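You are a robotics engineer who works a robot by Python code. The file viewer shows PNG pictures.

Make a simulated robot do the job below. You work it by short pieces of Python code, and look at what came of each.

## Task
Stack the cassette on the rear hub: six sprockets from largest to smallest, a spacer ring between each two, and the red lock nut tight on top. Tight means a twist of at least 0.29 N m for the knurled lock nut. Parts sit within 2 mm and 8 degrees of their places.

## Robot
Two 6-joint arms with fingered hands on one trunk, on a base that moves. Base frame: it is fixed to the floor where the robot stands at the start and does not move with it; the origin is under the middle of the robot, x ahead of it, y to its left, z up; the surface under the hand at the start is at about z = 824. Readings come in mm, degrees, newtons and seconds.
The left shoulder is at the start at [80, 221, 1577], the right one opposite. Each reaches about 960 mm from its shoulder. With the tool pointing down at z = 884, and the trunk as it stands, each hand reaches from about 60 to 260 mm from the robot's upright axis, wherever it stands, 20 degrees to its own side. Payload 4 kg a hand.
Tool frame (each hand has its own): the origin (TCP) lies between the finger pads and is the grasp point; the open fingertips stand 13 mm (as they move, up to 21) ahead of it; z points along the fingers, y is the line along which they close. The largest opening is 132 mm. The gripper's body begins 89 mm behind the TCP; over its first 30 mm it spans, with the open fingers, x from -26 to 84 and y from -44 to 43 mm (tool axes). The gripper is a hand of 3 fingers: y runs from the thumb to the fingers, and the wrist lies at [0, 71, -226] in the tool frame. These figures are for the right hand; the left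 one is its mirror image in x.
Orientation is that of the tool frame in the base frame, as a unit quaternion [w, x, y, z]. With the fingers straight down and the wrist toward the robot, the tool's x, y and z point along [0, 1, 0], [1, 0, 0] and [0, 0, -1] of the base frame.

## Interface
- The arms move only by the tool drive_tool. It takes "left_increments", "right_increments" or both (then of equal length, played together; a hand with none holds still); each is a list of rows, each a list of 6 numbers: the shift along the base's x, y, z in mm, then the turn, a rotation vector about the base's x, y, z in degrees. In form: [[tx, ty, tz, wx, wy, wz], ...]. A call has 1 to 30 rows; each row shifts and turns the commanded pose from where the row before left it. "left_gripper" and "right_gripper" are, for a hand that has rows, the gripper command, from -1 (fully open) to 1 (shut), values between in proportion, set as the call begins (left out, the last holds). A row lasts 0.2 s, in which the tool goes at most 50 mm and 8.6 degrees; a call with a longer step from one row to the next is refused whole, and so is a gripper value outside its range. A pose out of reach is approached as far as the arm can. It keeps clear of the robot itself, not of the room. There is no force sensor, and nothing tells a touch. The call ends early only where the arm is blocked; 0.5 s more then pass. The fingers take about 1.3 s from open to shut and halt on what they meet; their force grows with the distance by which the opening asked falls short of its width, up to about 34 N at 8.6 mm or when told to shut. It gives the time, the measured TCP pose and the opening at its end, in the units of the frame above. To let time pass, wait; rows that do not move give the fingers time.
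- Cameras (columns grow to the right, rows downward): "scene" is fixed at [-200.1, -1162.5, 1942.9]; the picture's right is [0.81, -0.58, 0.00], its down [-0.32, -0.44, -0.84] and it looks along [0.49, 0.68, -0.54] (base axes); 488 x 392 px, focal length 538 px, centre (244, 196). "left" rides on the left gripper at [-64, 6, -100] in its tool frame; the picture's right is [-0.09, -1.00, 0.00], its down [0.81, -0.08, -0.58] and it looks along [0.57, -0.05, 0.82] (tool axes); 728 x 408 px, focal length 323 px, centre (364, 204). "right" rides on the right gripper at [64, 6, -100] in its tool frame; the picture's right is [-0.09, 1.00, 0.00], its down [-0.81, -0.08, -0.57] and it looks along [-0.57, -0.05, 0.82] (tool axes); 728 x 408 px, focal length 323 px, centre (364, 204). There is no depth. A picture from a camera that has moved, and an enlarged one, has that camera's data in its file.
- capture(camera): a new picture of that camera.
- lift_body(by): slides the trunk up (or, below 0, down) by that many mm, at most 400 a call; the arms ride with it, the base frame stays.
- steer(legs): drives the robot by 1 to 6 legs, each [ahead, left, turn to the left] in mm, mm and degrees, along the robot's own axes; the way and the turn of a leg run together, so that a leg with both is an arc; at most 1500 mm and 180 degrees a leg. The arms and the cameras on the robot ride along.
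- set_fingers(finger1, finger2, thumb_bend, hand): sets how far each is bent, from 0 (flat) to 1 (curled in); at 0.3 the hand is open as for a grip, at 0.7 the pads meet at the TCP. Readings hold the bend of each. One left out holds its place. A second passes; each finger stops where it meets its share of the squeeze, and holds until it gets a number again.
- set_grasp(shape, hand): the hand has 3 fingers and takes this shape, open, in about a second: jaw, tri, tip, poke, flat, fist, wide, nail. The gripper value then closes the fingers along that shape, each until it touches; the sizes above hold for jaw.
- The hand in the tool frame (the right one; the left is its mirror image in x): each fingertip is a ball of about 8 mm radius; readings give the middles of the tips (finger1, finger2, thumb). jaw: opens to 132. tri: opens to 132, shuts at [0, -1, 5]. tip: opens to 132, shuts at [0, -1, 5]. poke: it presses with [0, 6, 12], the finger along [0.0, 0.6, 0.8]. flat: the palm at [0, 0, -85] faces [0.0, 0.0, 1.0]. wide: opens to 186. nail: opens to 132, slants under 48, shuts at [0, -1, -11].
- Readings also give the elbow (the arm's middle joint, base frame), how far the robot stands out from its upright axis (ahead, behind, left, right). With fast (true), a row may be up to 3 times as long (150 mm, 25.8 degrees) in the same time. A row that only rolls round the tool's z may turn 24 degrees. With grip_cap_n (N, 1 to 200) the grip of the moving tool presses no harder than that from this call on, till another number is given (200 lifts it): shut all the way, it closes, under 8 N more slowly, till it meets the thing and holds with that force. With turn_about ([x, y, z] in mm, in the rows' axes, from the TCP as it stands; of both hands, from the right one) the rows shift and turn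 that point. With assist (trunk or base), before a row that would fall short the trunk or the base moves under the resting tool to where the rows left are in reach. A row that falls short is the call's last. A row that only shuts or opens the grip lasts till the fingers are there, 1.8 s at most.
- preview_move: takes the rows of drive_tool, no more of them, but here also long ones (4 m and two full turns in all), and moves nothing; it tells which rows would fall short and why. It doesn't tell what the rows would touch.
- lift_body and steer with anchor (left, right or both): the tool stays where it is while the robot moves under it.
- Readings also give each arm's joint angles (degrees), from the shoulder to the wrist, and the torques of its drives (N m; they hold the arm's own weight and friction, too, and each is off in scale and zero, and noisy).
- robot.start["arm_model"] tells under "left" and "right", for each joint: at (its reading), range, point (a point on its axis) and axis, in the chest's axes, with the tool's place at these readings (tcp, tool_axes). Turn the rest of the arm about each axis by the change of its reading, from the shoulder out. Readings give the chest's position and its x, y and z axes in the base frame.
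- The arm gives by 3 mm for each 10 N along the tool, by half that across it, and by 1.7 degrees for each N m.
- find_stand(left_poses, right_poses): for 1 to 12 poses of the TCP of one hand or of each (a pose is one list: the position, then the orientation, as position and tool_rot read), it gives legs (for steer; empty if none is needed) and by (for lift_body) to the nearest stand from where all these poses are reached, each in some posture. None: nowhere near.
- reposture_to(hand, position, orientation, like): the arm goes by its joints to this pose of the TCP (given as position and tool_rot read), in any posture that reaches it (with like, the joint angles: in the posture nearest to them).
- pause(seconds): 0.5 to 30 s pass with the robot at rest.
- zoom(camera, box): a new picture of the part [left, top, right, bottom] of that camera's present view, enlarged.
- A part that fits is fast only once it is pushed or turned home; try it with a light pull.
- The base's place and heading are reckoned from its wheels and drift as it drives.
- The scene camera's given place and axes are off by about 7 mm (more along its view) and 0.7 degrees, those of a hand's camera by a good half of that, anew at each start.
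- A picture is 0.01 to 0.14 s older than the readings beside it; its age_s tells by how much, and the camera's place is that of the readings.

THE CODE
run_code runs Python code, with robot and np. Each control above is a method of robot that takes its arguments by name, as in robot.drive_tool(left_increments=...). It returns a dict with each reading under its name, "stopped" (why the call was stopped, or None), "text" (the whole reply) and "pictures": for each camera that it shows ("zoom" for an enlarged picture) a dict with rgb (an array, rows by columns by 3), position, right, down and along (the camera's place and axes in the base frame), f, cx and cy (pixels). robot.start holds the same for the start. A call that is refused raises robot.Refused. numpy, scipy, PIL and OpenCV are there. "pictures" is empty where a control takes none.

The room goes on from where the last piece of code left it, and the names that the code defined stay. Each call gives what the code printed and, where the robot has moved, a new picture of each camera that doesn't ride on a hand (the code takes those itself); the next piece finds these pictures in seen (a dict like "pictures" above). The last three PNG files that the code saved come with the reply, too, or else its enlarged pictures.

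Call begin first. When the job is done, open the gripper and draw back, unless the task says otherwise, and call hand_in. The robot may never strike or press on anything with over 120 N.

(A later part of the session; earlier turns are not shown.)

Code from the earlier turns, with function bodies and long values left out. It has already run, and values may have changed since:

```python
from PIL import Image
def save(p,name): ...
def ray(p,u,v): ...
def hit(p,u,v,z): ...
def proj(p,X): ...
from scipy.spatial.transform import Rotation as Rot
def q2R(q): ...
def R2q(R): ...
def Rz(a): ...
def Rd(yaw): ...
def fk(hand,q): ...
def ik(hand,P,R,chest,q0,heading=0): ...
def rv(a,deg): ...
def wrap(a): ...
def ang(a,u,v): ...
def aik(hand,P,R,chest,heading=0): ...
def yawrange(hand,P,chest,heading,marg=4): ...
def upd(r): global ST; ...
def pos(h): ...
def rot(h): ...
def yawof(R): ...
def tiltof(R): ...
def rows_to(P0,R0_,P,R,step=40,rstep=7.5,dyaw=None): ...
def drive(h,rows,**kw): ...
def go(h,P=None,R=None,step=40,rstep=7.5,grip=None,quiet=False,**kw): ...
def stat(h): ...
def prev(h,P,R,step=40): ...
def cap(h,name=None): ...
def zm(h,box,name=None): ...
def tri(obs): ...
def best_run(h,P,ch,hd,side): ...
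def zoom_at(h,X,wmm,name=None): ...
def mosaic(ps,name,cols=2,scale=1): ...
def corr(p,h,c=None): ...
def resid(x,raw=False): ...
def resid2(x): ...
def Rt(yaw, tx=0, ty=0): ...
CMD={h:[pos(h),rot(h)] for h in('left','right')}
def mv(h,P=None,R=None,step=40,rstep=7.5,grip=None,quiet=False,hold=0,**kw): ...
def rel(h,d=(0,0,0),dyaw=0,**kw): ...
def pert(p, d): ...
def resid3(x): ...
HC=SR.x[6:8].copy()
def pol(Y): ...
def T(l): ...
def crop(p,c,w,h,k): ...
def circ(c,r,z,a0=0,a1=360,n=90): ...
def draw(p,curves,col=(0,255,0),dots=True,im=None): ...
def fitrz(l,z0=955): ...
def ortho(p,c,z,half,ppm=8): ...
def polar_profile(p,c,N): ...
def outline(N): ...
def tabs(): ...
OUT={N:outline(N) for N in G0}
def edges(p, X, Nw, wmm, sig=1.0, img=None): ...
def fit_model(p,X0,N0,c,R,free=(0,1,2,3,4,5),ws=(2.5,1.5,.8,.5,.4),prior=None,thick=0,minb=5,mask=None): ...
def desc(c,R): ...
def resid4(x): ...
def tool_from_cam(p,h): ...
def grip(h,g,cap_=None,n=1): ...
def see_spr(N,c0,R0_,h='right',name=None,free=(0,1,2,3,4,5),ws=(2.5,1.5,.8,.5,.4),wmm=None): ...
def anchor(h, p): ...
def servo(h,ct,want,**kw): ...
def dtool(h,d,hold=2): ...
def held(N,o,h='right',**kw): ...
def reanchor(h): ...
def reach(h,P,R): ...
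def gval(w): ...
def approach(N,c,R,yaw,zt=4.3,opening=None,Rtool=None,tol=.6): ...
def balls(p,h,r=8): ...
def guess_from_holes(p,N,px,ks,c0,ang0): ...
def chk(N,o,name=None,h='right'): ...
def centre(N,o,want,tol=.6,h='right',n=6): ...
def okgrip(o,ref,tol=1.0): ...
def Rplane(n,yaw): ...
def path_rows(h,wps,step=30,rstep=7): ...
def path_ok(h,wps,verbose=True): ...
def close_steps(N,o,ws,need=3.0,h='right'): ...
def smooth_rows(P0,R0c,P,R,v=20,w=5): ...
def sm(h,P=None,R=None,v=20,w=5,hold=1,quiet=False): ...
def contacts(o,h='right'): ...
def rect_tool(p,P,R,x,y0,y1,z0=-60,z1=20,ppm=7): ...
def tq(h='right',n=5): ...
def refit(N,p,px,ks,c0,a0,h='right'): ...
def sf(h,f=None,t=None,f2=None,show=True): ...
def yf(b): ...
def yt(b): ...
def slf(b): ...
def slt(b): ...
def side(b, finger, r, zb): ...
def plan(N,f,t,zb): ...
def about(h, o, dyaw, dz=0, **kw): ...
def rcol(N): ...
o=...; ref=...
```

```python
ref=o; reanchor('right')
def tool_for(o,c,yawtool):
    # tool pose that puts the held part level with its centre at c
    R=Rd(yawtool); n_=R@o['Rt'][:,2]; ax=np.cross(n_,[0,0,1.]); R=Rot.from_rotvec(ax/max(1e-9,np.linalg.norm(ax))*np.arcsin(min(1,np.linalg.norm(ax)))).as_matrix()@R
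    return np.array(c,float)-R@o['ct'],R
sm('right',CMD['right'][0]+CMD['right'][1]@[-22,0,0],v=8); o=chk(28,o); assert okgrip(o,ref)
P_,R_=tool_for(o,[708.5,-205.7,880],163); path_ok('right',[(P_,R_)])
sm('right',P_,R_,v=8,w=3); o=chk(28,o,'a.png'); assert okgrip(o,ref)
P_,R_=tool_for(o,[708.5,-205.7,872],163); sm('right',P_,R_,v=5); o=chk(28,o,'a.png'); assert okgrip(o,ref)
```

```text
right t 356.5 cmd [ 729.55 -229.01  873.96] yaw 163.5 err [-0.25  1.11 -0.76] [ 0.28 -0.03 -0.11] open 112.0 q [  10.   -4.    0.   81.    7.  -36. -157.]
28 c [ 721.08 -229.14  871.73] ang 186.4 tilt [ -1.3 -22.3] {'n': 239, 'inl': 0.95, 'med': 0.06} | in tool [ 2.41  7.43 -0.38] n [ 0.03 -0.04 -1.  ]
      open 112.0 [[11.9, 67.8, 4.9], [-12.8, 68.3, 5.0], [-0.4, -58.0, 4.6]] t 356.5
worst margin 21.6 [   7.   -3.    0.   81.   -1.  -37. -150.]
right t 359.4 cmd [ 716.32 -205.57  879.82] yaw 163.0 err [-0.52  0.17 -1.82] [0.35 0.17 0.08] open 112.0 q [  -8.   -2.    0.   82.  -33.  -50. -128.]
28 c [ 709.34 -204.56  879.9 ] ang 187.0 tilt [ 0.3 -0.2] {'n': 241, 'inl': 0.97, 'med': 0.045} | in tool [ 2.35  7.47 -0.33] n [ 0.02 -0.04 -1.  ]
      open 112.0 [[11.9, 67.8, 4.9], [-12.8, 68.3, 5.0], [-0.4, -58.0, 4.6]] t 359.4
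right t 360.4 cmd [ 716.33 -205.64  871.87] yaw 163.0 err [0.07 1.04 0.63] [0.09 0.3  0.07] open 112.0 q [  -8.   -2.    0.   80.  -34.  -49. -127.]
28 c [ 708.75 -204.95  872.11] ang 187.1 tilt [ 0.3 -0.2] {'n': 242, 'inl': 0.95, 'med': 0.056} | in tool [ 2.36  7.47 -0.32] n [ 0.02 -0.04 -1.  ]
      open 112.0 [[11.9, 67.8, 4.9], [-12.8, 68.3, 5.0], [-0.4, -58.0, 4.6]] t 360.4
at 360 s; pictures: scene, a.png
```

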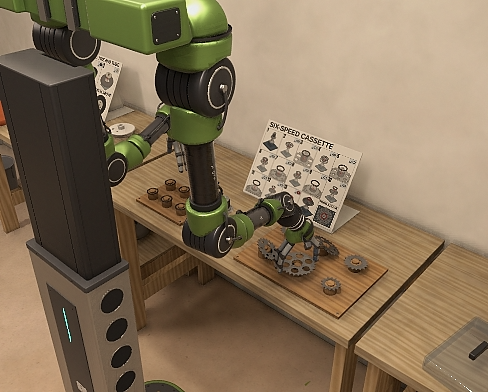

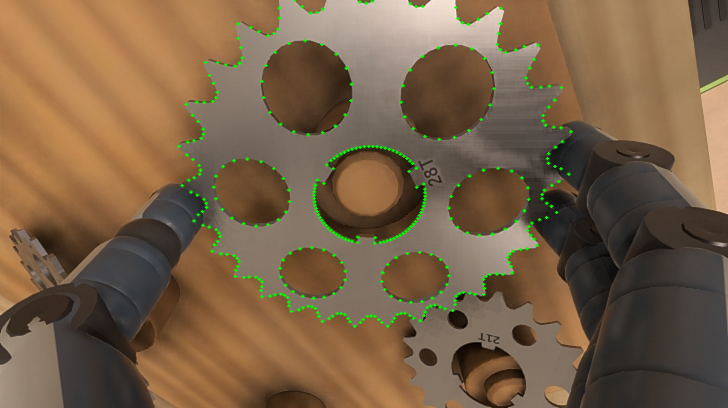

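```python
reanchor('right')
def part_ang(o,h='right'): 
    R=CMD[h][1]@o['Rt']; return np.degrees(np.arctan2(R[1,0],R[0,0]))%360
yawp=yawof(CMD['right'][1])+wrap(192-part_ang(o)); print(yawp)
W1=tool_for(o,[705,-190,1000],163); W2=tool_for(o,[*HC,1000],yawp); W3=tool_for(o,[*HC,978],yawp)
path_ok('right',[W1,W2,W3,tool_for(o,[*HC,928],yawp)])
sm('right',*W1,v=20); o=chk(28,o); assert okgrip(o,ref)
sm('right',*W2,v=25); o=chk(28,o); print(okgrip(o,ref))
sm('right',*W3,v=10); o=chk(28,o,'a.png'); print(okgrip(o,ref))
```

```text
168.01432692075755
worst margin 34.9 [ -11.   -3.    0.  103.  -29.  -69. -137.]
right t 363.6 cmd [ 712.84 -189.93  999.89] yaw 163.0 err [ 0.56  1.03 -0.59] [0.31 0.21 0.17] open 112.0 q [ -11.   -4.    0.  104.  -28.  -69. -137.]
28 c [ 705.4  -188.42  998.51] ang 187.1 tilt [ 0.1 -0.5] {'n': 236, 'inl': 0.93, 'med': 0.073} | in tool [ 2.54  7.45 -0.12] n [ 0.03 -0.04 -1.  ]
      open 112.0 [[11.9, 67.8, 4.9], [-12.8, 68.3, 5.0], [-0.4, -58.0, 4.6]] t 363.6
right t 369.0 cmd [668.53 121.98 999.89] yaw 168.0 err [-0.23 -0.08 -1.69] [ 0.44 -0.14 -0.35] open 112.0 q [ -46.   23.    0.   69.  -40.  -79. -107.]
28 c [660.65 121.61 998.37] ang 191.7 tilt [-0.1 -0.7] {'n': 243, 'inl': 0.95, 'med': 0.059} | in tool [2.64 7.4  0.05] n [ 0.03 -0.04 -1.  ]
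      open 112.0 [[11.9, 67.8, 4.9], [-12.8, 68.3, 5.0], [-0.4, -58.0, 4.6]] t 369.0
True
right t 370.5 cmd [668.53 121.98 977.89] yaw 168.0 err [0.77 0.62 0.61] [ 0.28 -0.12 -0.35] open 112.0 q [ -46.   24.    0.   65.  -41.  -76. -105.]
28 c [662.03 120.53 977.85] ang 191.7 tilt [-0.2 -0.7] {'n': 238, 'inl': 0.96, 'med': 0.066} | in tool [2.67 7.4  0.05] n [ 0.03 -0.04 -1.  ]
      open 112.0 [[11.9, 67.8, 4.9], [-12.8, 68.3, 5.0], [-0.4, -58.0, 4.6]] t 370.5
True
at 371 s; pictures: scene, a.png
```

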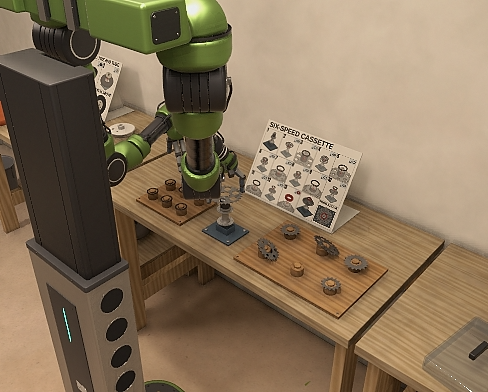

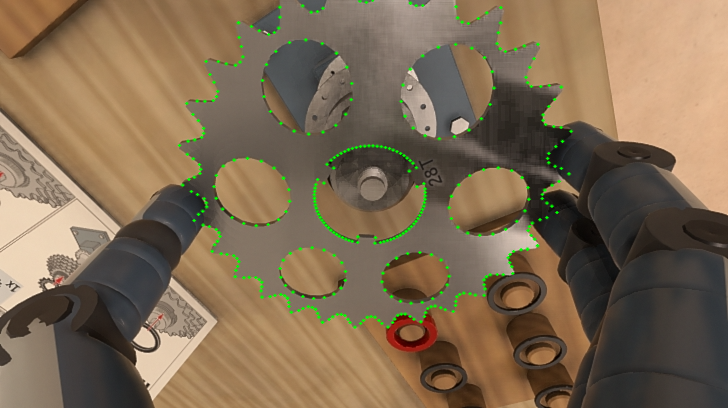

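```python
def ringpts(r,z,n=60,sign=1):
    a=np.radians(np.arange(n)*360/n); u=np.c_[np.cos(a),np.sin(a),0*a]; return u*r+[0,0,z],u*sign
HM=[ringpts(12.84,963.5,72),ringpts(4.07,971.4,36)]
HX=np.vstack([m[0] for m in HM]); HN=np.vstack([m[1] for m in HM])
def see_hub(h,o=None,guess=None,name=None,wmm=48,rbore=17.0,zfree=True):
    g=np.r_[HC,0] if guess is None else np.array(guess)
    p=corr(zoom_at(h,g+[0,0,965],wmm),h)
    pc=pR=None
    if o is not None:
        Pt,Rt_=tool_from_cam(p,h); pc=Pt+Rt_@o['ct']; pR=Rt_@o['Rt']
    def mask(X0,X):
        m=np.ones(len(X),bool); d=p['position']-X
        # hidden by the axle
        cc=X[-36:].mean(0)
        for z in (965,967,969,971):
            Y=X+d*((z+cc[2]-971.4-X[:,2])/d[:,2])[:,None]; m&=~((np.linalg.norm(Y[:,:2]-cc[:2],axis=1)<5.8)&(X0[:,2]<965))
        if pc is not None:
            s_=((pc-X)@pR[:,2])/(d@pR[:,2]); Y=(X+d*s_[:,None]-pc)@pR; r=np.hypot(Y[:,0],Y[:,1]); a=np.degrees(np.arctan2(Y[:,1],Y[:,0]))
            lim=np.where((np.abs((a+60)%120-60)<16)&bool(o.get('tabs',True)),14.3,rbore-.8)
            m&=~((s_>0)&(r>lim)&(r<o.get('rout',70)))
        return m
    c,R,inf=fit_model(p,HX[-36:],HN[-36:],g,np.eye(3),free=(0,1),ws=(2,1.2,.6),minb=2)
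    best=None
    for dz in (0,):
        c1,R,inf=fit_model(p,HX,HN,c,np.eye(3),free=(0,1),ws=(1.0,.6,.4),minb=1.5,mask=mask)
        c2,R,inf2=fit_model(p,HX,HN,c1,np.eye(3),free=(0,1,2),ws=(.4,.3),minb=1.5,mask=mask,prior=[3,3,.3,1,1,1])
    out=dict(p=p,c1=c1,c2=c2,pc=pc,pR=pR,inf=inf2)
    s='hub fixed-z %s free-z %s %s'%(c1.round(2),c2.round(2),inf2)
    if pc is not None:
        out['e']=(c2-pc)[:2]; out['dz']=pc[2]-c2[2]
        s+=' | part->hub %s (fixed-z %s) part top z %.1f ang %.1f tilt %s'%((c2-pc)[:2].round(2),(c1-pc)[:2].round(2),out['dz'],np.degrees(np.arctan2(pR[1,0],pR[0,0]))%360,np.degrees(pR[:2,2]).round(1))
    print(s)
    if name:
        X=c2+HX; im=draw(p,[X[mask(HX,X)]],(255,0,0))
        if pc is not None: im=draw(p,[pc+ringpts(17.6,0)[0]@pR.T]+([pc+t@pR.T for t in tabs()] if o.get('tabs',True) else []),im=im)
        Image.fromarray(im).save(name)
    return out
rel('right',[-.6,.3,-9],step=4,hold=2); o=chk(28,o)
hb=see_hub('right',o,name='a.png')
```

```text
right t 371.6 cmd [667.93 122.28 968.89] yaw 168.0 err [ 0.07  0.22 -0.49] [ 0.44 -0.14 -0.35] open 112.0 q [ -46.   24.    0.   63.  -41.  -75. -104.]
28 c [660.26 120.89 968.38] ang 191.7 tilt [-0.2 -0.7] {'n': 242, 'inl': 0.92, 'med': 0.065} | in tool [2.65 7.36 0.05] n [ 0.03 -0.04 -1.  ]
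      open 112.0 [[11.9, 67.8, 4.9], [-12.8, 68.3, 5.0], [-0.4, -58.0, 4.6]] t 371.6
hub fixed-z [660.31 121.87   0.  ] free-z [660.08 121.03   1.38] {'n': 107, 'inl': 0.99, 'med': 0.041} | part->hub [-0.18  0.14] (fixed-z [0.05 0.99]) part top z 967.0 ang 191.7 tilt [-0.2 -0.7]
at 372 s; pictures: scene, a.png
```

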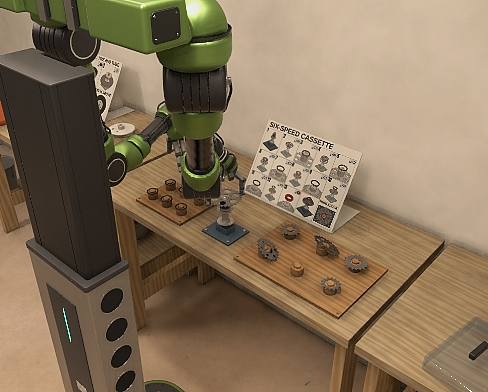

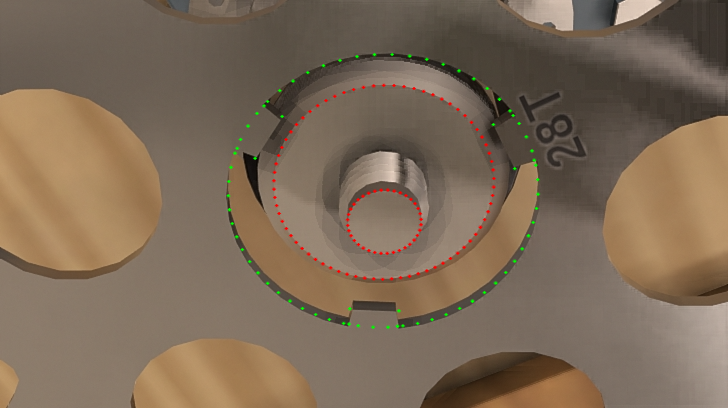

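```python
def dbase(h,d,hold=1):
    d=np.array(d,float); r=drive(h,[list(map(float,np.r_[d,0,0,0]))]+[[0.]*6]*hold); CMD[h][0]=CMD[h][0]+d; return r
ref=o
for k in range(4):
    e=hb['e']*.7; dbase('right',[e[0],e[1],-3]); o=held(28,o); hb=see_hub('right',o,guess=hb['c2']*[1,1,0],name='a.png')
    if abs(o['ct'][2]-ref['ct'][2])>1.0 or np.abs(o['Rt'][:2,2]-ref['Rt'][:2,2]).max()>.03: print('caught?'); break
```

```text
28 c [660.18 120.33 965.18] ang 191.7 tilt [0.2 1.2] {'n': 240, 'inl': 0.9, 'med': 0.061} | in tool [ 2.73  7.3  -0.26] n [-0.   -0.04 -1.  ]
hub fixed-z [661.06 120.77   0.  ] free-z [660.98 120.42   0.6 ] {'n': 107, 'inl': 0.98, 'med': 0.04} | part->hub [0.8  0.09] (fixed-z [0.88 0.45]) part top z 964.6 ang 191.7 tilt [0.2 1.2]
caught?
at 372 s; pictures: scene, a.png
```

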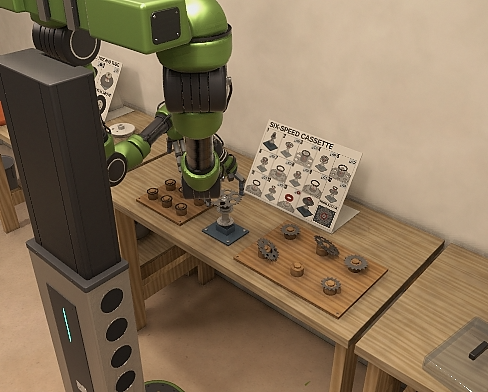

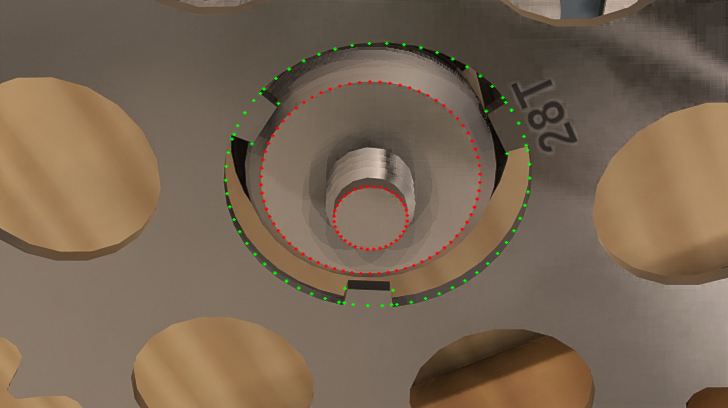

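```python
def look(N,o,hb,name='a.png',h='right'):
    o=held(N,o,h=h); hb=see_hub(h,o,guess=hb['c2']*[1,1,0],name=name); return o,hb
def strain(o,ref): return o['ct'][2]-ref['ct'][2], np.degrees(np.linalg.norm(o['Rt'][:2,2]-ref['Rt'][:2,2]))
for k in range(6):
    e=hb['e']; dz,dt=strain(o,ref)
    down=0 if (dt>1.0 or np.linalg.norm(e)>.45) else -1.5
    dbase('right',[e[0]*.8,e[1]*.8,down]); o,hb=look(28,o,hb); print('     strain',np.round(strain(o,ref),2))
    if hb['dz']<961.5 or strain(o,ref)[1]>4: break
```

```text
28 c [660.22 120.38 965.1 ] ang 191.6 tilt [0.3 1.6] {'n': 237, 'inl': 0.89, 'med': 0.069} | in tool [ 2.86  7.29 -0.29] n [-0.01 -0.04 -1.  ]
hub fixed-z [661.04 120.8    0.  ] free-z [660.96 120.46   0.58] {'n': 108, 'inl': 0.97, 'med': 0.037} | part->hub [0.74 0.07] (fixed-z [0.82 0.42]) part top z 964.5 ang 191.6 tilt [0.3 1.6]
     strain [-0.34  2.27]
28 c [660.73 121.38 964.95] ang 191.7 tilt [-0.3 -1.2] {'n': 244, 'inl': 0.91, 'med': 0.07} | in tool [2.73 7.38 0.02] n [ 0.04 -0.04 -1.  ]
hub fixed-z [660.72 121.73   0.  ] free-z [660.56 121.03   1.1 ] {'n': 107, 'inl': 0.99, 'med': 0.036} | part->hub [-0.17 -0.35] (fixed-z [-0.01  0.34]) part top z 963.8 ang 191.7 tilt [-0.3 -1.2]
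     strain [-0.03  0.52]
28 c [659.84 120.5  964.49] ang 191.5 tilt [-0.2 -0.6] {'n': 244, 'inl': 0.9, 'med': 0.061} | in tool [2.83 7.61 0.05] n [ 0.03 -0.04 -1.  ]
hub fixed-z [659.78 122.15   0.  ] free-z [659.49 120.8    2.06] {'n': 108, 'inl': 0.98, 'med': 0.03} | part->hub [-0.35  0.3 ] (fixed-z [-0.06  1.65]) part top z 962.4 ang 191.5 tilt [-0.2 -0.6]
     strain [0.   0.17]
28 c [661.66 120.89 962.5 ] ang 191.6 tilt [-0.1 -0. ] {'n': 237, 'inl': 0.95, 'med': 0.057} | in tool [3.01 7.62 0.  ] n [ 0.02 -0.04 -1.  ]
hub fixed-z [661.44 122.25   0.  ] free-z [661.28 121.46   1.21] {'n': 107, 'inl': 0.97, 'med': 0.033} | part->hub [-0.38  0.56] (fixed-z [-0.22  1.36]) part top z 961.3 ang 191.6 tilt [-0.1 -0. ]
     strain [-0.04  0.74]
at 375 s; pictures: scene, a.png
```

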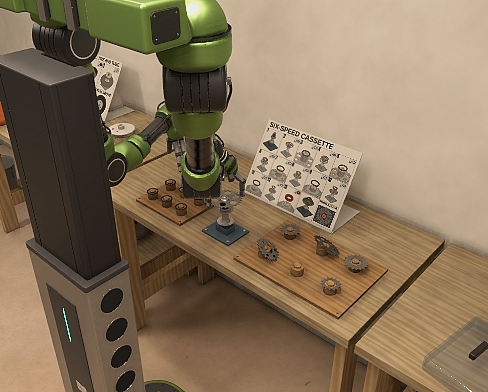

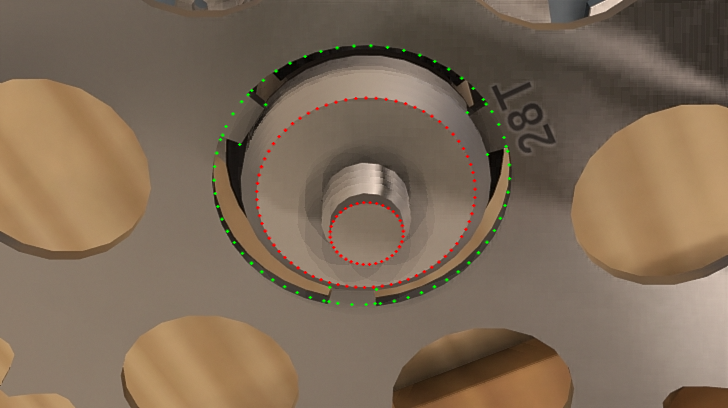

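```python
def descend(N,o,hb,ref,zstop,step=2,n=10,maxt=4,maxz=2.0):
    for k in range(n):
        e=hb['e']; dz,dt=strain(o,ref)
        down=0 if (dt>1.5 or dz<-.8) else -min(step,max(.5,hb['dz']-zstop))
        dbase('right',[e[0]*.7,e[1]*.7,down]); o,hb=look(N,o,hb); s_=strain(o,ref); print('     strain',np.round(s_,2))
        if hb['dz']<zstop+.3 or s_[1]>maxt or abs(s_[0])>maxz or o['inf']['inl']<.55: break
    return o,hb
o,hb=descend(28,o,hb,ref,951,n=8)
```

```text
28 c [659.89 121.34 960.76] ang 191.5 tilt [-0.2 -0.4] {'n': 242, 'inl': 0.89, 'med': 0.062} | in tool [3.03 7.5  0.1 ] n [ 0.02 -0.04 -1.  ]
hub fixed-z [659.83 121.31   0.  ] free-z [659.73 120.89   0.68] {'n': 108, 'inl': 0.96, 'med': 0.037} | part->hub [-0.16 -0.45] (fixed-z [-0.07 -0.03]) part top z 960.1 ang 191.5 tilt [-0.2 -0.4]
     strain [0.05 0.44]
28 c [660.11 120.98 960.64] ang 191.6 tilt [0.3 2.6] {'n': 234, 'inl': 0.95, 'med': 0.053} | in tool [ 3.11  7.5  -0.41] n [-0.03 -0.03 -1.  ]
hub fixed-z [660.36 121.8    0.  ] free-z [660.09 120.66   1.7 ] {'n': 108, 'inl': 0.96, 'med': 0.035} | part->hub [-0.01 -0.32] (fixed-z [0.25 0.83]) part top z 958.9 ang 191.6 tilt [0.3 2.6]
     strain [-0.45  3.39]
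28 c [659.99 120.7  960.75] ang 191.7 tilt [0.3 2.2] {'n': 236, 'inl': 0.93, 'med': 0.061} | in tool [ 2.94  7.45 -0.33] n [-0.02 -0.04 -1.  ]
hub fixed-z [660.34 121.68   0.  ] free-z [660.08 120.52   1.71] {'n': 108, 'inl': 0.98, 'med': 0.037} | part->hub [ 0.09 -0.17] (fixed-z [0.35 0.98]) part top z 959.0 ang 191.7 tilt [0.3 2.2]
     strain [-0.37  2.97]
28 c [661.07 121.39 960.81] ang 191.7 tilt [0.2 1.7] {'n': 236, 'inl': 0.94, 'med': 0.054} | in tool [ 2.83  7.47 -0.27] n [-0.01 -0.03 -1.  ]
hub fixed-z [661.69 122.55   0.  ] free-z [661.42 121.41   1.68] {'n': 108, 'inl': 0.97, 'med': 0.033} | part->hub [0.35 0.02] (fixed-z [0.62 1.16]) part top z 959.1 ang 191.7 tilt [0.2 1.7]
     strain [-0.31  2.45]
28 c [661.06 121.37 960.81] ang 191.7 tilt [0.2 1.8] {'n': 238, 'inl': 0.95, 'med': 0.055} | in tool [ 2.84  7.47 -0.27] n [-0.01 -0.03 -1.  ]
hub fixed-z [661.68 122.58   0.  ] free-z [661.43 121.44   1.68] {'n': 108, 'inl': 0.98, 'med': 0.038} | part->hub [0.36 0.06] (fixed-z [0.61 1.21]) part top z 959.1 ang 191.7 tilt [0.2 1.8]
     strain [-0.32  2.52]
28 c [661.13 121.56 960.55] ang 191.6 tilt [0.5 3.2] {'n': 237, 'inl': 0.93, 'med': 0.057} | in tool [ 2.96  7.47 -0.51] n [-0.04 -0.03 -1.  ]
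hub fixed-z [661.67 122.66   0.  ] free-z [661.41 121.55   1.63] {'n': 107, 'inl': 0.96, 'med': 0.036} | part->hub [ 0.28 -0.01] (fixed-z [0.55 1.09]) part top z 958.9 ang 191.6 tilt [0.5 3.2]
     strain [-0.56  3.98]
28 c [659.06 121.17 959.4 ] ang 191.6 tilt [-0.2 -1.2] {'n': 242, 'inl': 0.94, 'med': 0.061} | in tool [3.06 7.62 0.05] n [ 0.04 -0.04 -1.  ]
hub fixed-z [659.18 122.36   0.  ] free-z [658.95 121.31   1.54] {'n': 108, 'inl': 0.97, 'med': 0.034} | part->hub [-0.1   0.15] (fixed-z [0.12 1.19]) part top z 957.9 ang 191.6 tilt [-0.2 -1.2]
     strain [0.   0.46]
28 c [660.91 120.44 957.77] ang 191.7 tilt [-0.1 -0.4] {'n': 241, 'inl': 0.93, 'med': 0.055} | in tool [3.04 7.57 0.19] n [ 0.03 -0.04 -1.  ]
hub fixed-z [660.92 121.27   0.  ] free-z [660.81 120.73   0.81] {'n': 108, 'inl': 0.98, 'med': 0.036} | part->hub [-0.09  0.29] (fixed-z [0.02 0.83]) part top z 957.0 ang 191.7 tilt [-0.1 -0.4]
     strain [0.15 0.31]
at 379 s; pictures: scene, a.png
```

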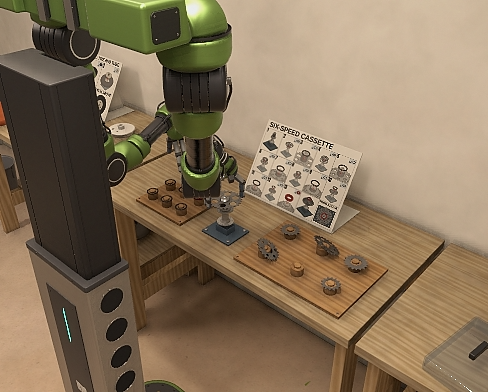

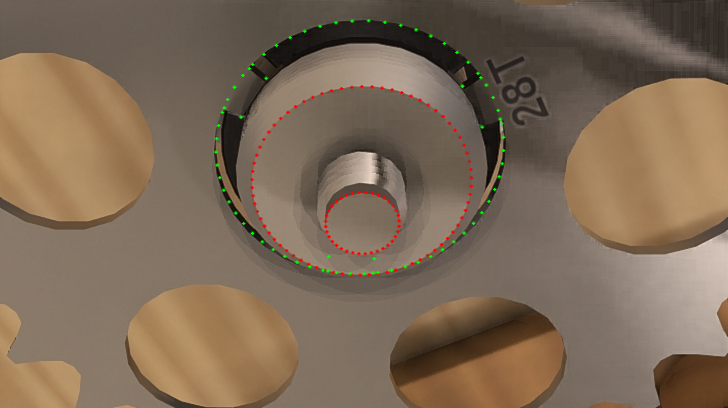

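```python
o,hb=descend(28,o,hb,ref,949,n=8,step=1.5,maxt=4.5)
```

```text
28 c [660.53 120.83 956.14] ang 191.6 tilt [0.1 0.7] {'n': 237, 'inl': 0.92, 'med': 0.058} | in tool [3.3  7.47 0.13] n [ 0.01 -0.04 -1.  ]
hub fixed-z [660.84 121.39   0.  ] free-z [660.76 121.05   0.54] {'n': 108, 'inl': 0.95, 'med': 0.042} | part->hub [0.23 0.21] (fixed-z [0.31 0.55]) part top z 955.6 ang 191.6 tilt [0.1 0.7]
     strain [0.08 1.4 ]
28 c [660.29 120.63 956.54] ang 191.5 tilt [0.2 0.6] {'n': 239, 'inl': 0.9, 'med': 0.062} | in tool [3.35 7.55 0.14] n [ 0.01 -0.04 -1.  ]
hub fixed-z [660.66 122.62   0.  ] free-z [660.29 120.86   2.48] {'n': 108, 'inl': 0.98, 'med': 0.038} | part->hub [-0.    0.23] (fixed-z [0.37 1.98]) part top z 954.1 ang 191.5 tilt [0.2 0.6]
     strain [0.09 1.37]
28 c [661.25 120.13 952.72] ang 191.3 tilt [0.3 0.9] {'n': 238, 'inl': 0.92, 'med': 0.067} | in tool [3.64 7.8  0.06] n [ 0.   -0.04 -1.  ]
hub fixed-z [661.21 120.82   0.  ] free-z [661.13 120.49   0.5 ] {'n': 107, 'inl': 0.98, 'med': 0.035} | part->hub [-0.12  0.36] (fixed-z [-0.04  0.69]) part top z 952.2 ang 191.3 tilt [0.3 0.9]
     strain [0.01 1.73]
28 c [661.21 120.1  952.75] ang 191.3 tilt [0.3 0.9] {'n': 238, 'inl': 0.92, 'med': 0.055} | in tool [3.79 7.83 0.04] n [ 0.   -0.04 -1.  ]
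hub fixed-z [661.17 120.84   0.  ] free-z [661.09 120.47   0.55] {'n': 107, 'inl': 0.96, 'med': 0.035} | part->hub [-0.12  0.38] (fixed-z [-0.04  0.75]) part top z 952.2 ang 191.3 tilt [0.3 0.9]
     strain [-0.   1.7]
28 c [661.23 120.69 952.11] ang 191.0 tilt [0.3 0.8] {'n': 239, 'inl': 0.91, 'med': 0.062} | in tool [4.18 7.58 0.25] n [ 0.   -0.04 -1.  ]
hub fixed-z [661.25 121.04   0.  ] free-z [661.23 120.95   0.15] {'n': 107, 'inl': 0.95, 'med': 0.039} | part->hub [-0.    0.26] (fixed-z [0.02 0.35]) part top z 952.0 ang 191.0 tilt [0.3 0.8]
     strain [0.2  1.71]
28 c [661.2  120.7  952.15] ang 190.8 tilt [0.2 0.7] {'n': 235, 'inl': 0.96, 'med': 0.053} | in tool [4.36 7.46 0.32] n [ 0.   -0.04 -1.  ]
hub fixed-z [661.25 121.1    0.  ] free-z [661.21 120.94   0.26] {'n': 108, 'inl': 0.97, 'med': 0.032} | part->hub [0.02 0.24] (fixed-z [0.05 0.4 ]) part top z 951.9 ang 190.8 tilt [0.2 0.7]
     strain [0.28 1.61]
28 c [661.07 120.71 952.04] ang 190.8 tilt [0.3 0.8] {'n': 237, 'inl': 0.97, 'med': 0.057} | in tool [4.35 7.47 0.34] n [ 0.   -0.04 -1.  ]
hub fixed-z [661.23 121.1    0.  ] free-z [661.2  120.97   0.2 ] {'n': 106, 'inl': 0.98, 'med': 0.031} | part->hub [0.13 0.26] (fixed-z [0.16 0.38]) part top z 951.8 ang 190.8 tilt [0.3 0.8]
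     strain [0.29 1.64]
28 c [661.07 120.71 952.02] ang 190.8 tilt [0.3 0.8] {'n': 236, 'inl': 0.96, 'med': 0.058} | in tool [4.35 7.47 0.35] n [ 0.   -0.04 -1.  ]
hub fixed-z [661.25 121.09   0.  ] free-z [661.22 120.95   0.23] {'n': 106, 'inl': 0.98, 'med': 0.034} | part->hub [0.15 0.25] (fixed-z [0.18 0.39]) part top z 951.8 ang 190.8 tilt [0.3 0.8]
     strain [0.3  1.63]
at 383 s; pictures: scene, a.png
```

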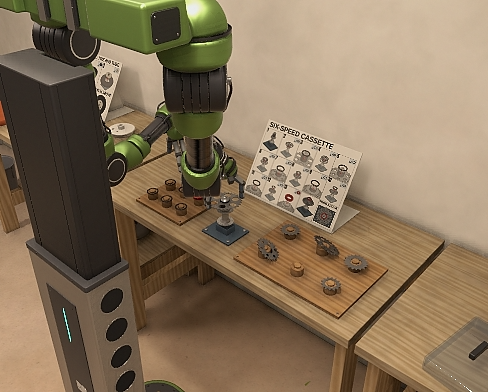

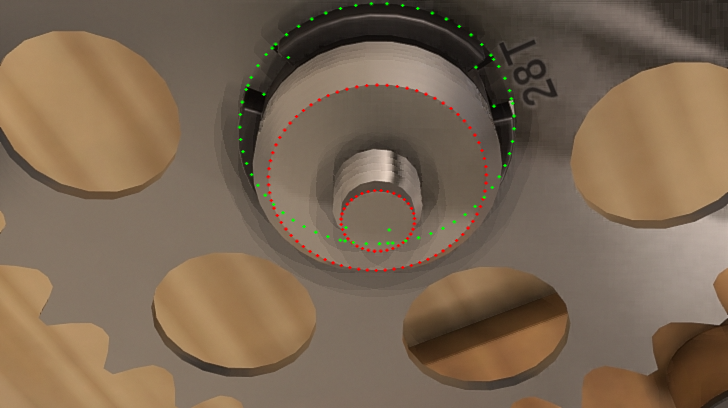

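```python
def slide(N,o,zstop,step=3,n=14,first=(0,0)):
    lat=np.array(first,float); z0=o['ct'][2]
    for k in range(n):
        d=CMD['right'][1]@np.r_[lat,0]; down=min(step,max(.7,o['c'][2]-zstop+.7))
        dbase('right',[d[0],d[1],-down]); o2=held(N,o,name='a.png')
        lat=np.clip((o2['ct']-o['ct'])[:2]*1.2,-.6,.6); o=o2
        if o['inf']['inl']<.55 or o['ct'][2]<z0-1.2 or np.degrees(np.linalg.norm(o['R'][:2,2]))>3.5 or o['c'][2]<zstop-1: break
    return o
o=slide(28,o,928.5,first=(.8,0),n=11)
```

```text
28 c [660.08 119.58 949.88] ang 190.8 tilt [0.2 0.1] {'n': 235, 'inl': 0.95, 'med': 0.055} | in tool [4.13 7.47 0.44] n [ 0.02 -0.04 -1.  ]
28 c [660.81 120.01 946.57] ang 190.8 tilt [0.1 0.4] {'n': 231, 'inl': 0.94, 'med': 0.057} | in tool [4.27 7.16 0.39] n [ 0.01 -0.04 -1.  ]
28 c [659.95 119.87 943.37] ang 190.9 tilt [0.1 0.6] {'n': 230, 'inl': 0.93, 'med': 0.068} | in tool [4.46 7.27 0.45] n [ 0.01 -0.04 -1.  ]
28 c [660.25 120.55 940.13] ang 190.9 tilt [ 0.  -0.4] {'n': 227, 'inl': 0.97, 'med': 0.057} | in tool [4.34 7.27 0.51] n [ 0.03 -0.04 -1.  ]
28 c [659.64 121.04 935.95] ang 191.0 tilt [-0.2 -1.4] {'n': 229, 'inl': 0.96, 'med': 0.053} | in tool [4.36 7.26 0.65] n [ 0.04 -0.04 -1.  ]
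28 c [660.16 120.4  933.67] ang 191.1 tilt [-0.2 -1.5] {'n': 223, 'inl': 0.96, 'med': 0.053} | in tool [4.42 7.3  0.69] n [ 0.04 -0.04 -1.  ]
28 c [660.4  120.96 930.49] ang 190.9 tilt [ 0.  -0.3] {'n': 224, 'inl': 0.95, 'med': 0.061} | in tool [4.59 7.33 0.41] n [ 0.02 -0.04 -1.  ]
28 c [660.61 120.59 931.46] ang 191.0 tilt [ 0.  -0.4] {'n': 229, 'inl': 0.92, 'med': 0.056} | in tool [ 4.44  7.18 -1.23] n [ 0.02 -0.04 -1.  ]
at 388 s; pictures: scene, a.png
```

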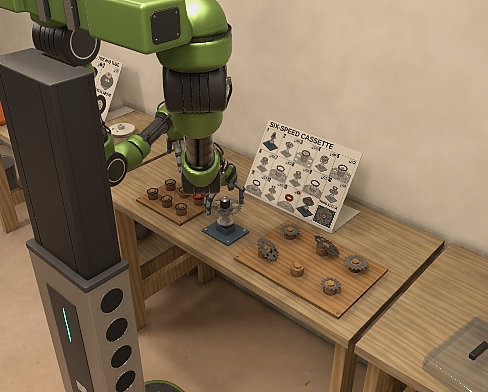

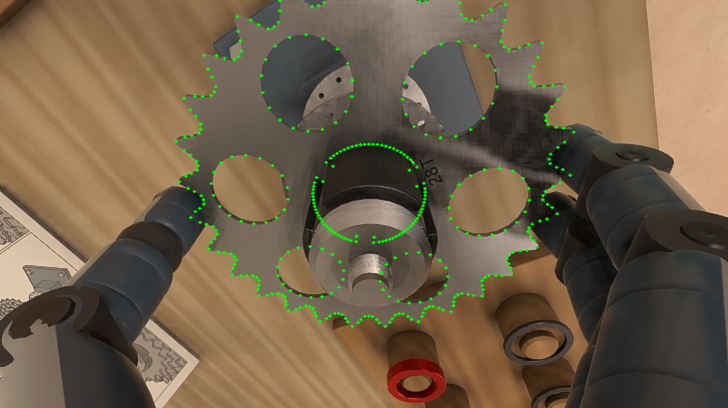

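```python
dbase('right',[0,0,1]); sf('right',.28,.34); o=held(28,o)
reanchor('right'); rel('right',[0,0,25],step=10)
def seat(N,c0,ang,h='right',name='a.png'):
    p=corr(zoom_at(h,np.r_[HC,c0+12],N*4.1+20),h)
    def mask(X0,X):
        d=p['position']-X; m=np.ones(len(X),bool)
        for z,r in ((c0+3,18),(c0+10,18),(940,18),(947,18),(954,18),(962,15.5),(970,6)):
            if z>c0:
                Y=X+d*((z-X[:,2])/d[:,2])[:,None]; m&=np.linalg.norm(Y[:,:2]-HC,axis=1)>r
        return m
    c,R,inf=fit_model(p,*OUT[N][:2],[*HC,c0],Rz(ang),thick=2,mask=mask,prior=[3,3,3,3,3,3],ws=(2,1.2,.8,.5,.4))
    hb=see_hub(h)
    print('SEAT',N,desc(c,R),inf,'| top z on hub %.2f'%(c[2]-hb['c2'][2]),'offset',(c-hb['c2'])[:2].round(2))
    Image.fromarray(draw(p,[c+OUT[N][0]@R.T])).save(name); return c,R,hb
seat(28,929.5,191)
rel('right',[0,0,50],step=20)
z=zm('scene',[195,180,255,250],'b.png')
```

```text
sf 0.28 0.34 -> [0.28, 0.28, 0.34] [[12.5, 75.7, 3.8], [-11.8, 75.8, 4.2], [-0.1, -68.9, 5.6]] 129.1 389.7
28 c [661.07 119.76 931.55] ang 191.0 tilt [ 0.1 -0.4] {'n': 229, 'inl': 0.96, 'med': 0.049} | in tool [ 4.65  6.29 -1.2 ] n [ 0.02 -0.04 -1.  ]
right t 390.8 cmd [668.22 122.94 955.67] yaw 168.0 err [-0.42 -0.14 -1.37] [ 0.43 -0.14 -0.19] open 129.9 q [ -46.   24.    0.   60.  -42.  -73. -102.]
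hub fixed-z [661.4  121.32   0.  ] free-z [661.23 120.49   1.19] {'n': 105, 'inl': 0.98, 'med': 0.032}
SEAT 28 c [661.48 119.5  930.69] ang 191.0 tilt [ 0.  -0.4] {'n': 228, 'inl': 0.94, 'med': 0.057} | top z on hub 929.51 offset [ 0.26 -0.99]
right t 392.0 cmd [ 668.22  122.94 1005.67] yaw 168.0 err [ 0.88  0.56 -0.37] [ 0.35 -0.21 -0.35] open 129.9 q [ -46.   23.    0.   70.  -40.  -80. -108.]
at 392 s; pictures: scene, a.png, b.png
```

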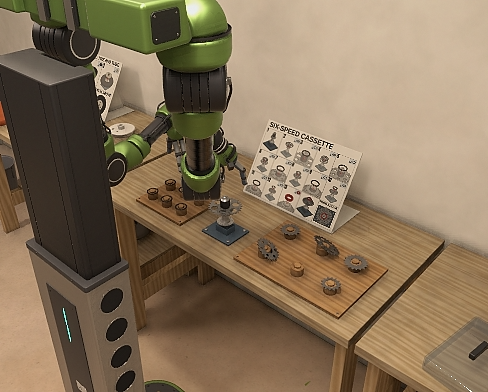

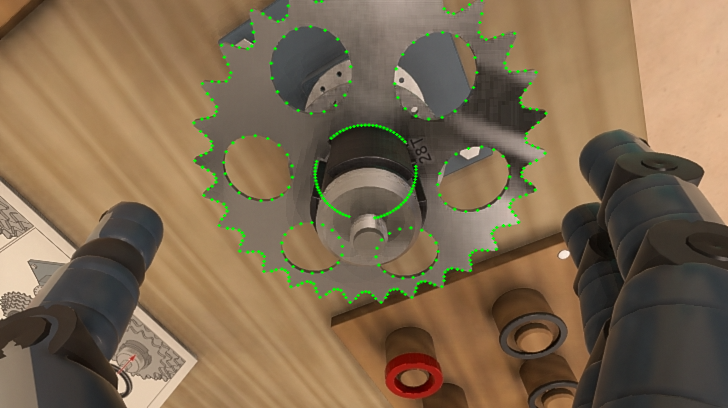

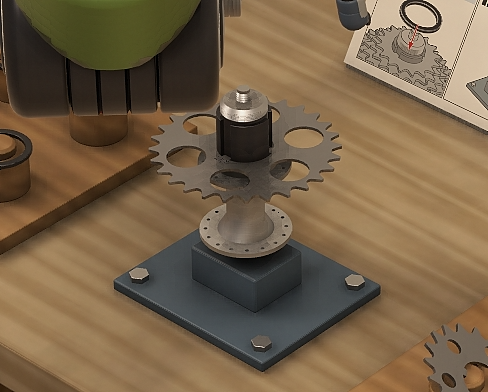

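```python
mv('right',[740,-170,1010],Rd(150))
reanchor('left')
RG_={1:[590,302],2:[572,376],3:[556,454],4:[662,394],5:[644,473],'nut':[681,315]}
RV={}
for k in (1,2,3,5,4,'nut'):
    R=Rd(-100); P=np.array([*RG_[k],925.]); print(k,reach('left',P,R))
```

```text
right t 394.8 cmd [ 740. -170. 1010.] yaw 150.0 err [ 0.1 -2.1  2.1] [ 0.1   0.06 -0.16] open 130.0 q [ -12.    3.    0.   98.  -32.  -78. -125.]
1 [(array([   4.,   -0.,    0.,   88.,  -37.,  -72., -109.]), 43)]
2 [(array([  15.,    1.,    0.,   86.,  -34.,  -65., -119.]), 50)]
3 [(array([  26.,    6.,    0.,   80.,  -30.,  -58., -128.]), 44)]
5 [(array([  22.,   20.,    0.,   61.,  -34.,  -56., -121.]), 49)]
4 [(array([  12.,   16.,    0.,   67.,  -36.,  -63., -113.]), 52)]
nut [(array([   2.,   15.,    0.,   69.,  -39.,  -70., -105.]), 45)]
at 395 s; pictures: scene
```

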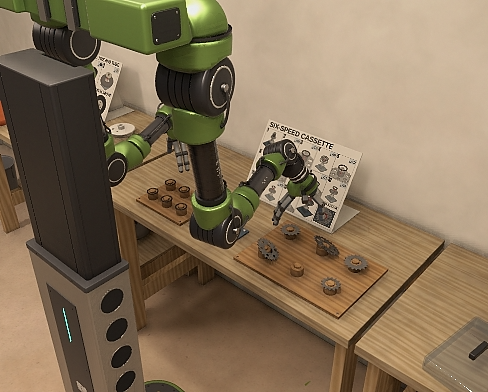

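```python
for k in (1,2,3,5,4,'nut'):
    R=Rd(-100); P=np.array([*RG_[k],925.])
    mv('left',P,R,hold=2,quiet=True)
    RV[k]=corr(zoom_at('left',[*RG_[k],858],70),'left')
mosaic([RV[k] for k in (1,2,3,4,5,'nut')],'a.png')
```

```text
left t 396.0 cmd [590. 302. 925.] yaw -100.0 err [-2.5 -4.8  3.3] [-0.02 -0.23  0.02] open 131.2 q [   4.   -1.    0.   90.  -37.  -73. -109.]
t: 396.0
left_position: [587.5, 297.2, 928.3]
left_tool_rot: [0.0, 0.996, -0.087, 0.002]
left_opening: 131.2
left_shape: jaw
left_bend: [0.3, 0.3, 0.3]
left_fingertips: [[-11.6, 73.1, 4.7], [12.2, 72.2, 4.7], [0.0, -74.4, 3.9]]
left_joint angles: [3.5, -1.4, 0.0, 90.0, -37.4, -72.6, -109.0]
left_joint torques: [1.18, 8.42, -0.34, 7.06, -0.32, 0.24, 0.15]
left_elbow: [244.1, 138.2, 1197.5]
right_po
Traceback (most recent call last):
  File "code81", line 4, in <module>
    mv('left',P,R,hold=2,quiet=True)
    ~~^^^^^^^^^^^^^^^^^^^^^^^^^^^^^^
  File "code18", line 16, in mv
    print(r['text'][:400]); raise RuntimeError('move off target')
                            ^^^^^^^^^^^^^^^^^^^^^^^^^^^^^^^^^^^^^
RuntimeError: move off target
at 396 s; pictures: scene
```

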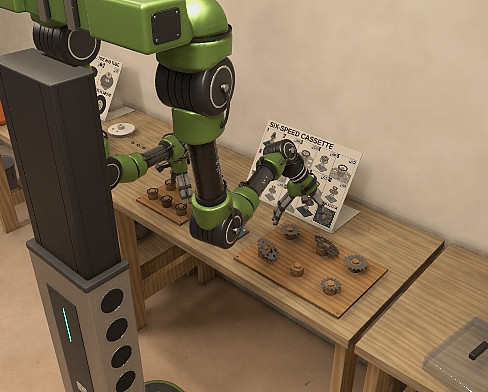

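```python
reanchor('left')
for k in (1,2,3,5,4,'nut'):
    R=Rd(-100); P=np.array([*RG_[k],925.])
    mv('left',P,R,hold=2)
    RV[k]=corr(zoom_at('left',[*RG_[k],858],70),'left')
mosaic([RV[k] for k in (1,2,3,4,5,'nut')],'a.png')
```

```text
left t 396.7 cmd [590. 302. 925.] yaw -100.0 err [1.8 0.4 0.7] [-0.01 -0.11  0.02] open 131.2 q [   4.   -1.    0.   88.  -37.  -72. -109.]
left t 397.9 cmd [572. 376. 925.] yaw -100.0 err [-0.9  3.3 -0.9] [-0.02 -0.23  0.02] open 131.2 q [  16.    1.    0.   87.  -34.  -64. -119.]
left t 399.0 cmd [556. 454. 925.] yaw -100.0 err [ 1.9  2.8 -4.6] [-0.13 -0.22  0.02] open 131.2 q [  26.    6.    0.   80.  -30.  -58. -128.]
left t 400.3 cmd [644. 473. 925.] yaw -100.0 err [ 3.6  5.3 -6.7] [-0.02 -0.23  0.02] open 131.2 q [  22.   21.    0.   59.  -34.  -55. -120.]
t: 400.3
left_position: [647.6, 478.3, 918.3]
left_tool_rot: [0.0, 0.996, -0.087, 0.002]
left_opening: 131.2
left_shape: jaw
left_bend: [0.3, 0.3, 0.3]
left_fingertips: [[-11.6, 73.1, 4.7], [12.2, 72.2, 4.7], [0.0, -74.4, 3.9]]
left_joint angles: [21.8, 21.0, 0.0, 59.4, -34.2, -55.2, -120.1]
left_joint torques: [0.17, 16.63, -0.26, 6.79, -0.36, 0.33, 0.21]
left_elbow: [358.5, 224.4, 1240.5]
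right_
Traceback (most recent call last):
  File "code82", line 5, in <module>
    mv('left',P,R,hold=2)
    ~~^^^^^^^^^^^^^^^^^^^
  File "code18", line 16, in mv
    print(r['text'][:400]); raise RuntimeError('move off target')
                            ^^^^^^^^^^^^^^^^^^^^^^^^^^^^^^^^^^^^^
RuntimeError: move off target
at 400 s; pictures: scene, 1039_zoom.png, 1042_zoom.png, 1045_zoom.png
```

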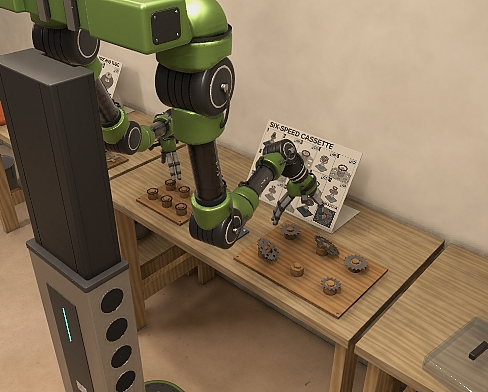

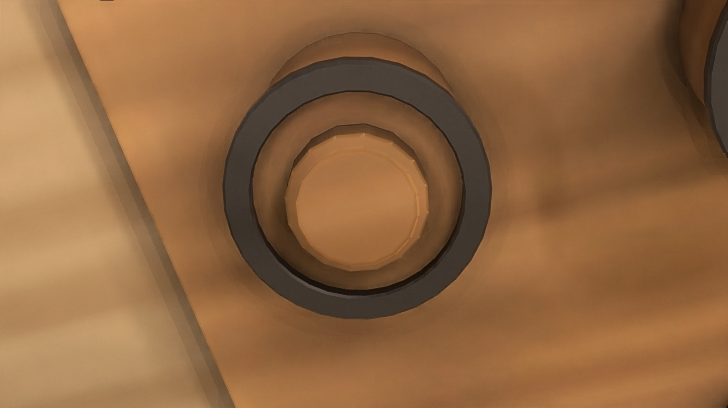

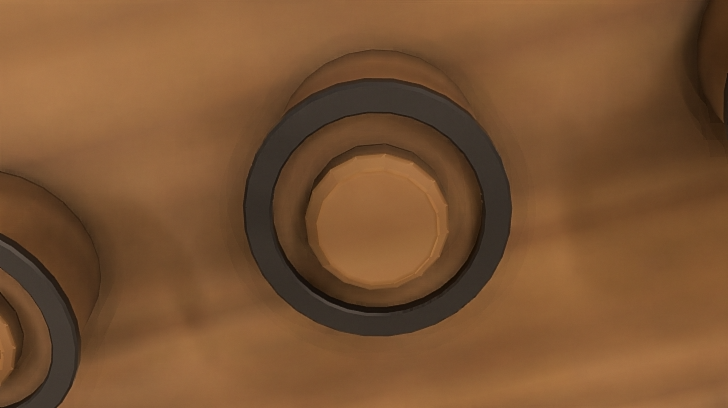

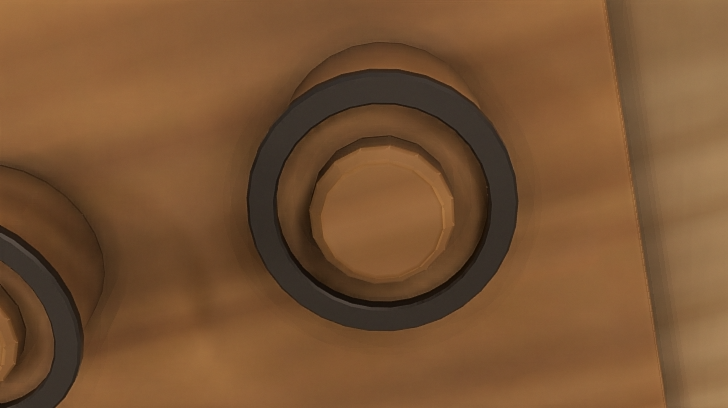

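```python
reanchor('left')
for k in (5,4,'nut'):
    R=Rd(-100); P=np.array([*RG_[k],925.])
    mv('left',P,R,hold=2)
    RV[k]=corr(zoom_at('left',[*RG_[k],858],70),'left')
mv('left',[590,302,925],Rd(-155),hold=2); RV['1b']=corr(zoom_at('left',[*RG_[1],858],70),'left')
mosaic([ortho(RV[k],RG_[1 if k=='1b' else k],863,30,8) for k in (1,'1b',2,3,4,5)],'a.png',3); save(RV['nut'],'b.png')
```

```text
left t 401.0 cmd [644. 473. 925.] yaw -100.0 err [-1.3 -1.1 -0.7] [-0.02 -0.23  0.02] open 131.2 q [  22.   19.    0.   63.  -34.  -57. -121.]
left t 402.2 cmd [662. 394. 925.] yaw -100.0 err [-1.9 -0.7  1. ] [ 0.09 -0.24  0.02] open 131.2 q [  12.   15.    0.   69.  -36.  -64. -114.]
left t 403.3 cmd [681. 315. 925.] yaw -100.0 err [-2.  -1.3  0.7] [ 0.09 -0.24  0.13] open 131.2 q [   2.   13.    0.   72.  -38.  -70. -106.]
left t 405.3 cmd [590. 302. 925.] yaw -155.0 err [ 4.2 -2.5  1.3] [ 0.1  -0.06  3.82] open 131.2 q [  11.   -6.    0.   94.   -5.  -48. -173.]
t: 405.3
left_position: [594.2, 299.5, 926.3]
left_tool_rot: [-0.001, 0.861, -0.509, 0.0]
left_opening: 131.2
left_shape: jaw
left_bend: [0.3, 0.3, 0.3]
left_fingertips: [[-11.6, 73.1, 4.7], [12.2, 72.2, 4.7], [0.0, -74.4, 3.9]]
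left_joint angles: [11.4, -5.8, 0.0, 94.2, -4.7, -48.3, -172.7]
left_joint torques: [1.2, 6.75, -0.02, 7.45, 0.12, 0.56, 0.18]
left_elbow: [217.9, 128.5, 1202.6]
left hand
Traceback (most recent call last):
  File "code83", line 7, in <module>
    mv('left',[590,302,925],Rd(-155),hold=2); RV['1b']=corr(zoom_at('left',[*RG_[1],858],70),'left')
    ~~^^^^^^^^^^^^^^^^^^^^^^^^^^^^^^^^^^^^^^
  File "code18", line 16, in mv
    print(r['text'][:400]); raise RuntimeError('move off target')
                            ^^^^^^^^^^^^^^^^^^^^^^^^^^^^^^^^^^^^^
RuntimeError: move off target
at 405 s; pictures: scene, 1051_zoom.png, 1054_zoom.png, 1057_zoom.png
```

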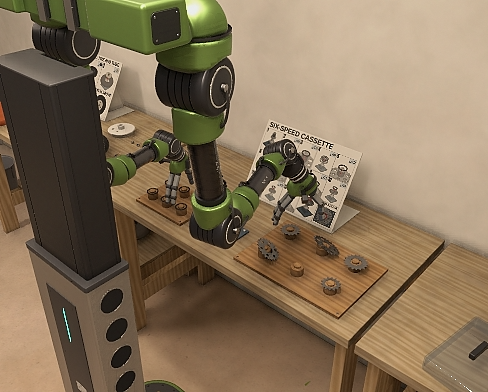

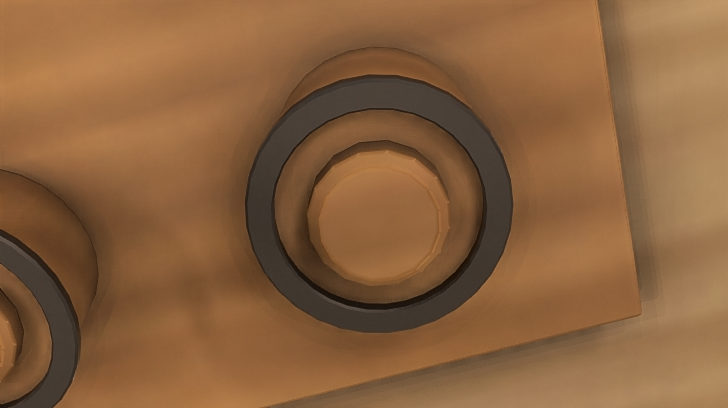

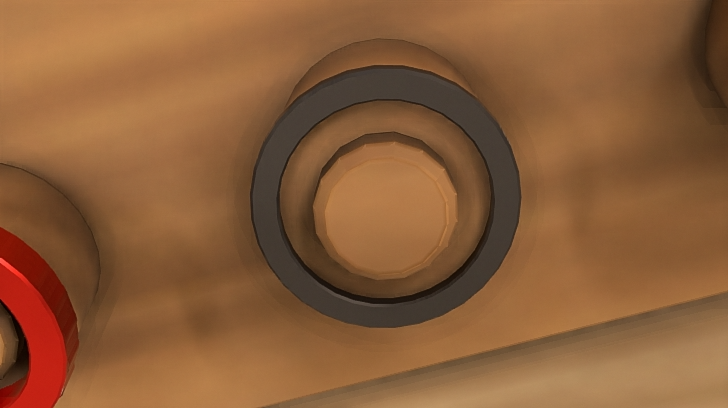

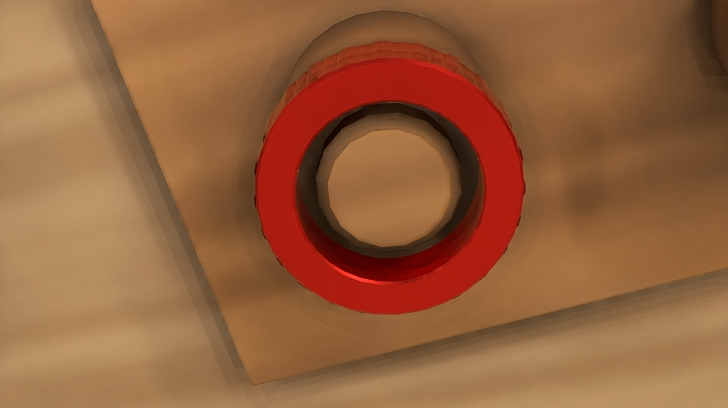

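```python
def resync(h,level=True):
    reanchor(h); R=rot(h); CMD[h][1]=Rd(yawof(R)) if (level and tiltof(R)<.7) else R
resync('left'); drive('left',[[0,0,0,0,0,4],[0,0,0,0,0,4],[0]*6,[0]*6]); resync('left'); stat('left')
RV['1b']=corr(zoom_at('left',[*RG_[1],858],70),'left')
mosaic([ortho(RV[k],RG_[1 if k=='1b' else k],863,30,8) for k in (1,'1b',2,3,4,5)],'a.png',3)
```

```text
left t 406.2 P [593.5 301.3 925.4] yaw -143.5 tilt 0.0 open 131.2 q [  10.    -5.5    0.    93.9  -12.2  -49.7 -160.7]
at 406 s; pictures: scene, a.png
```

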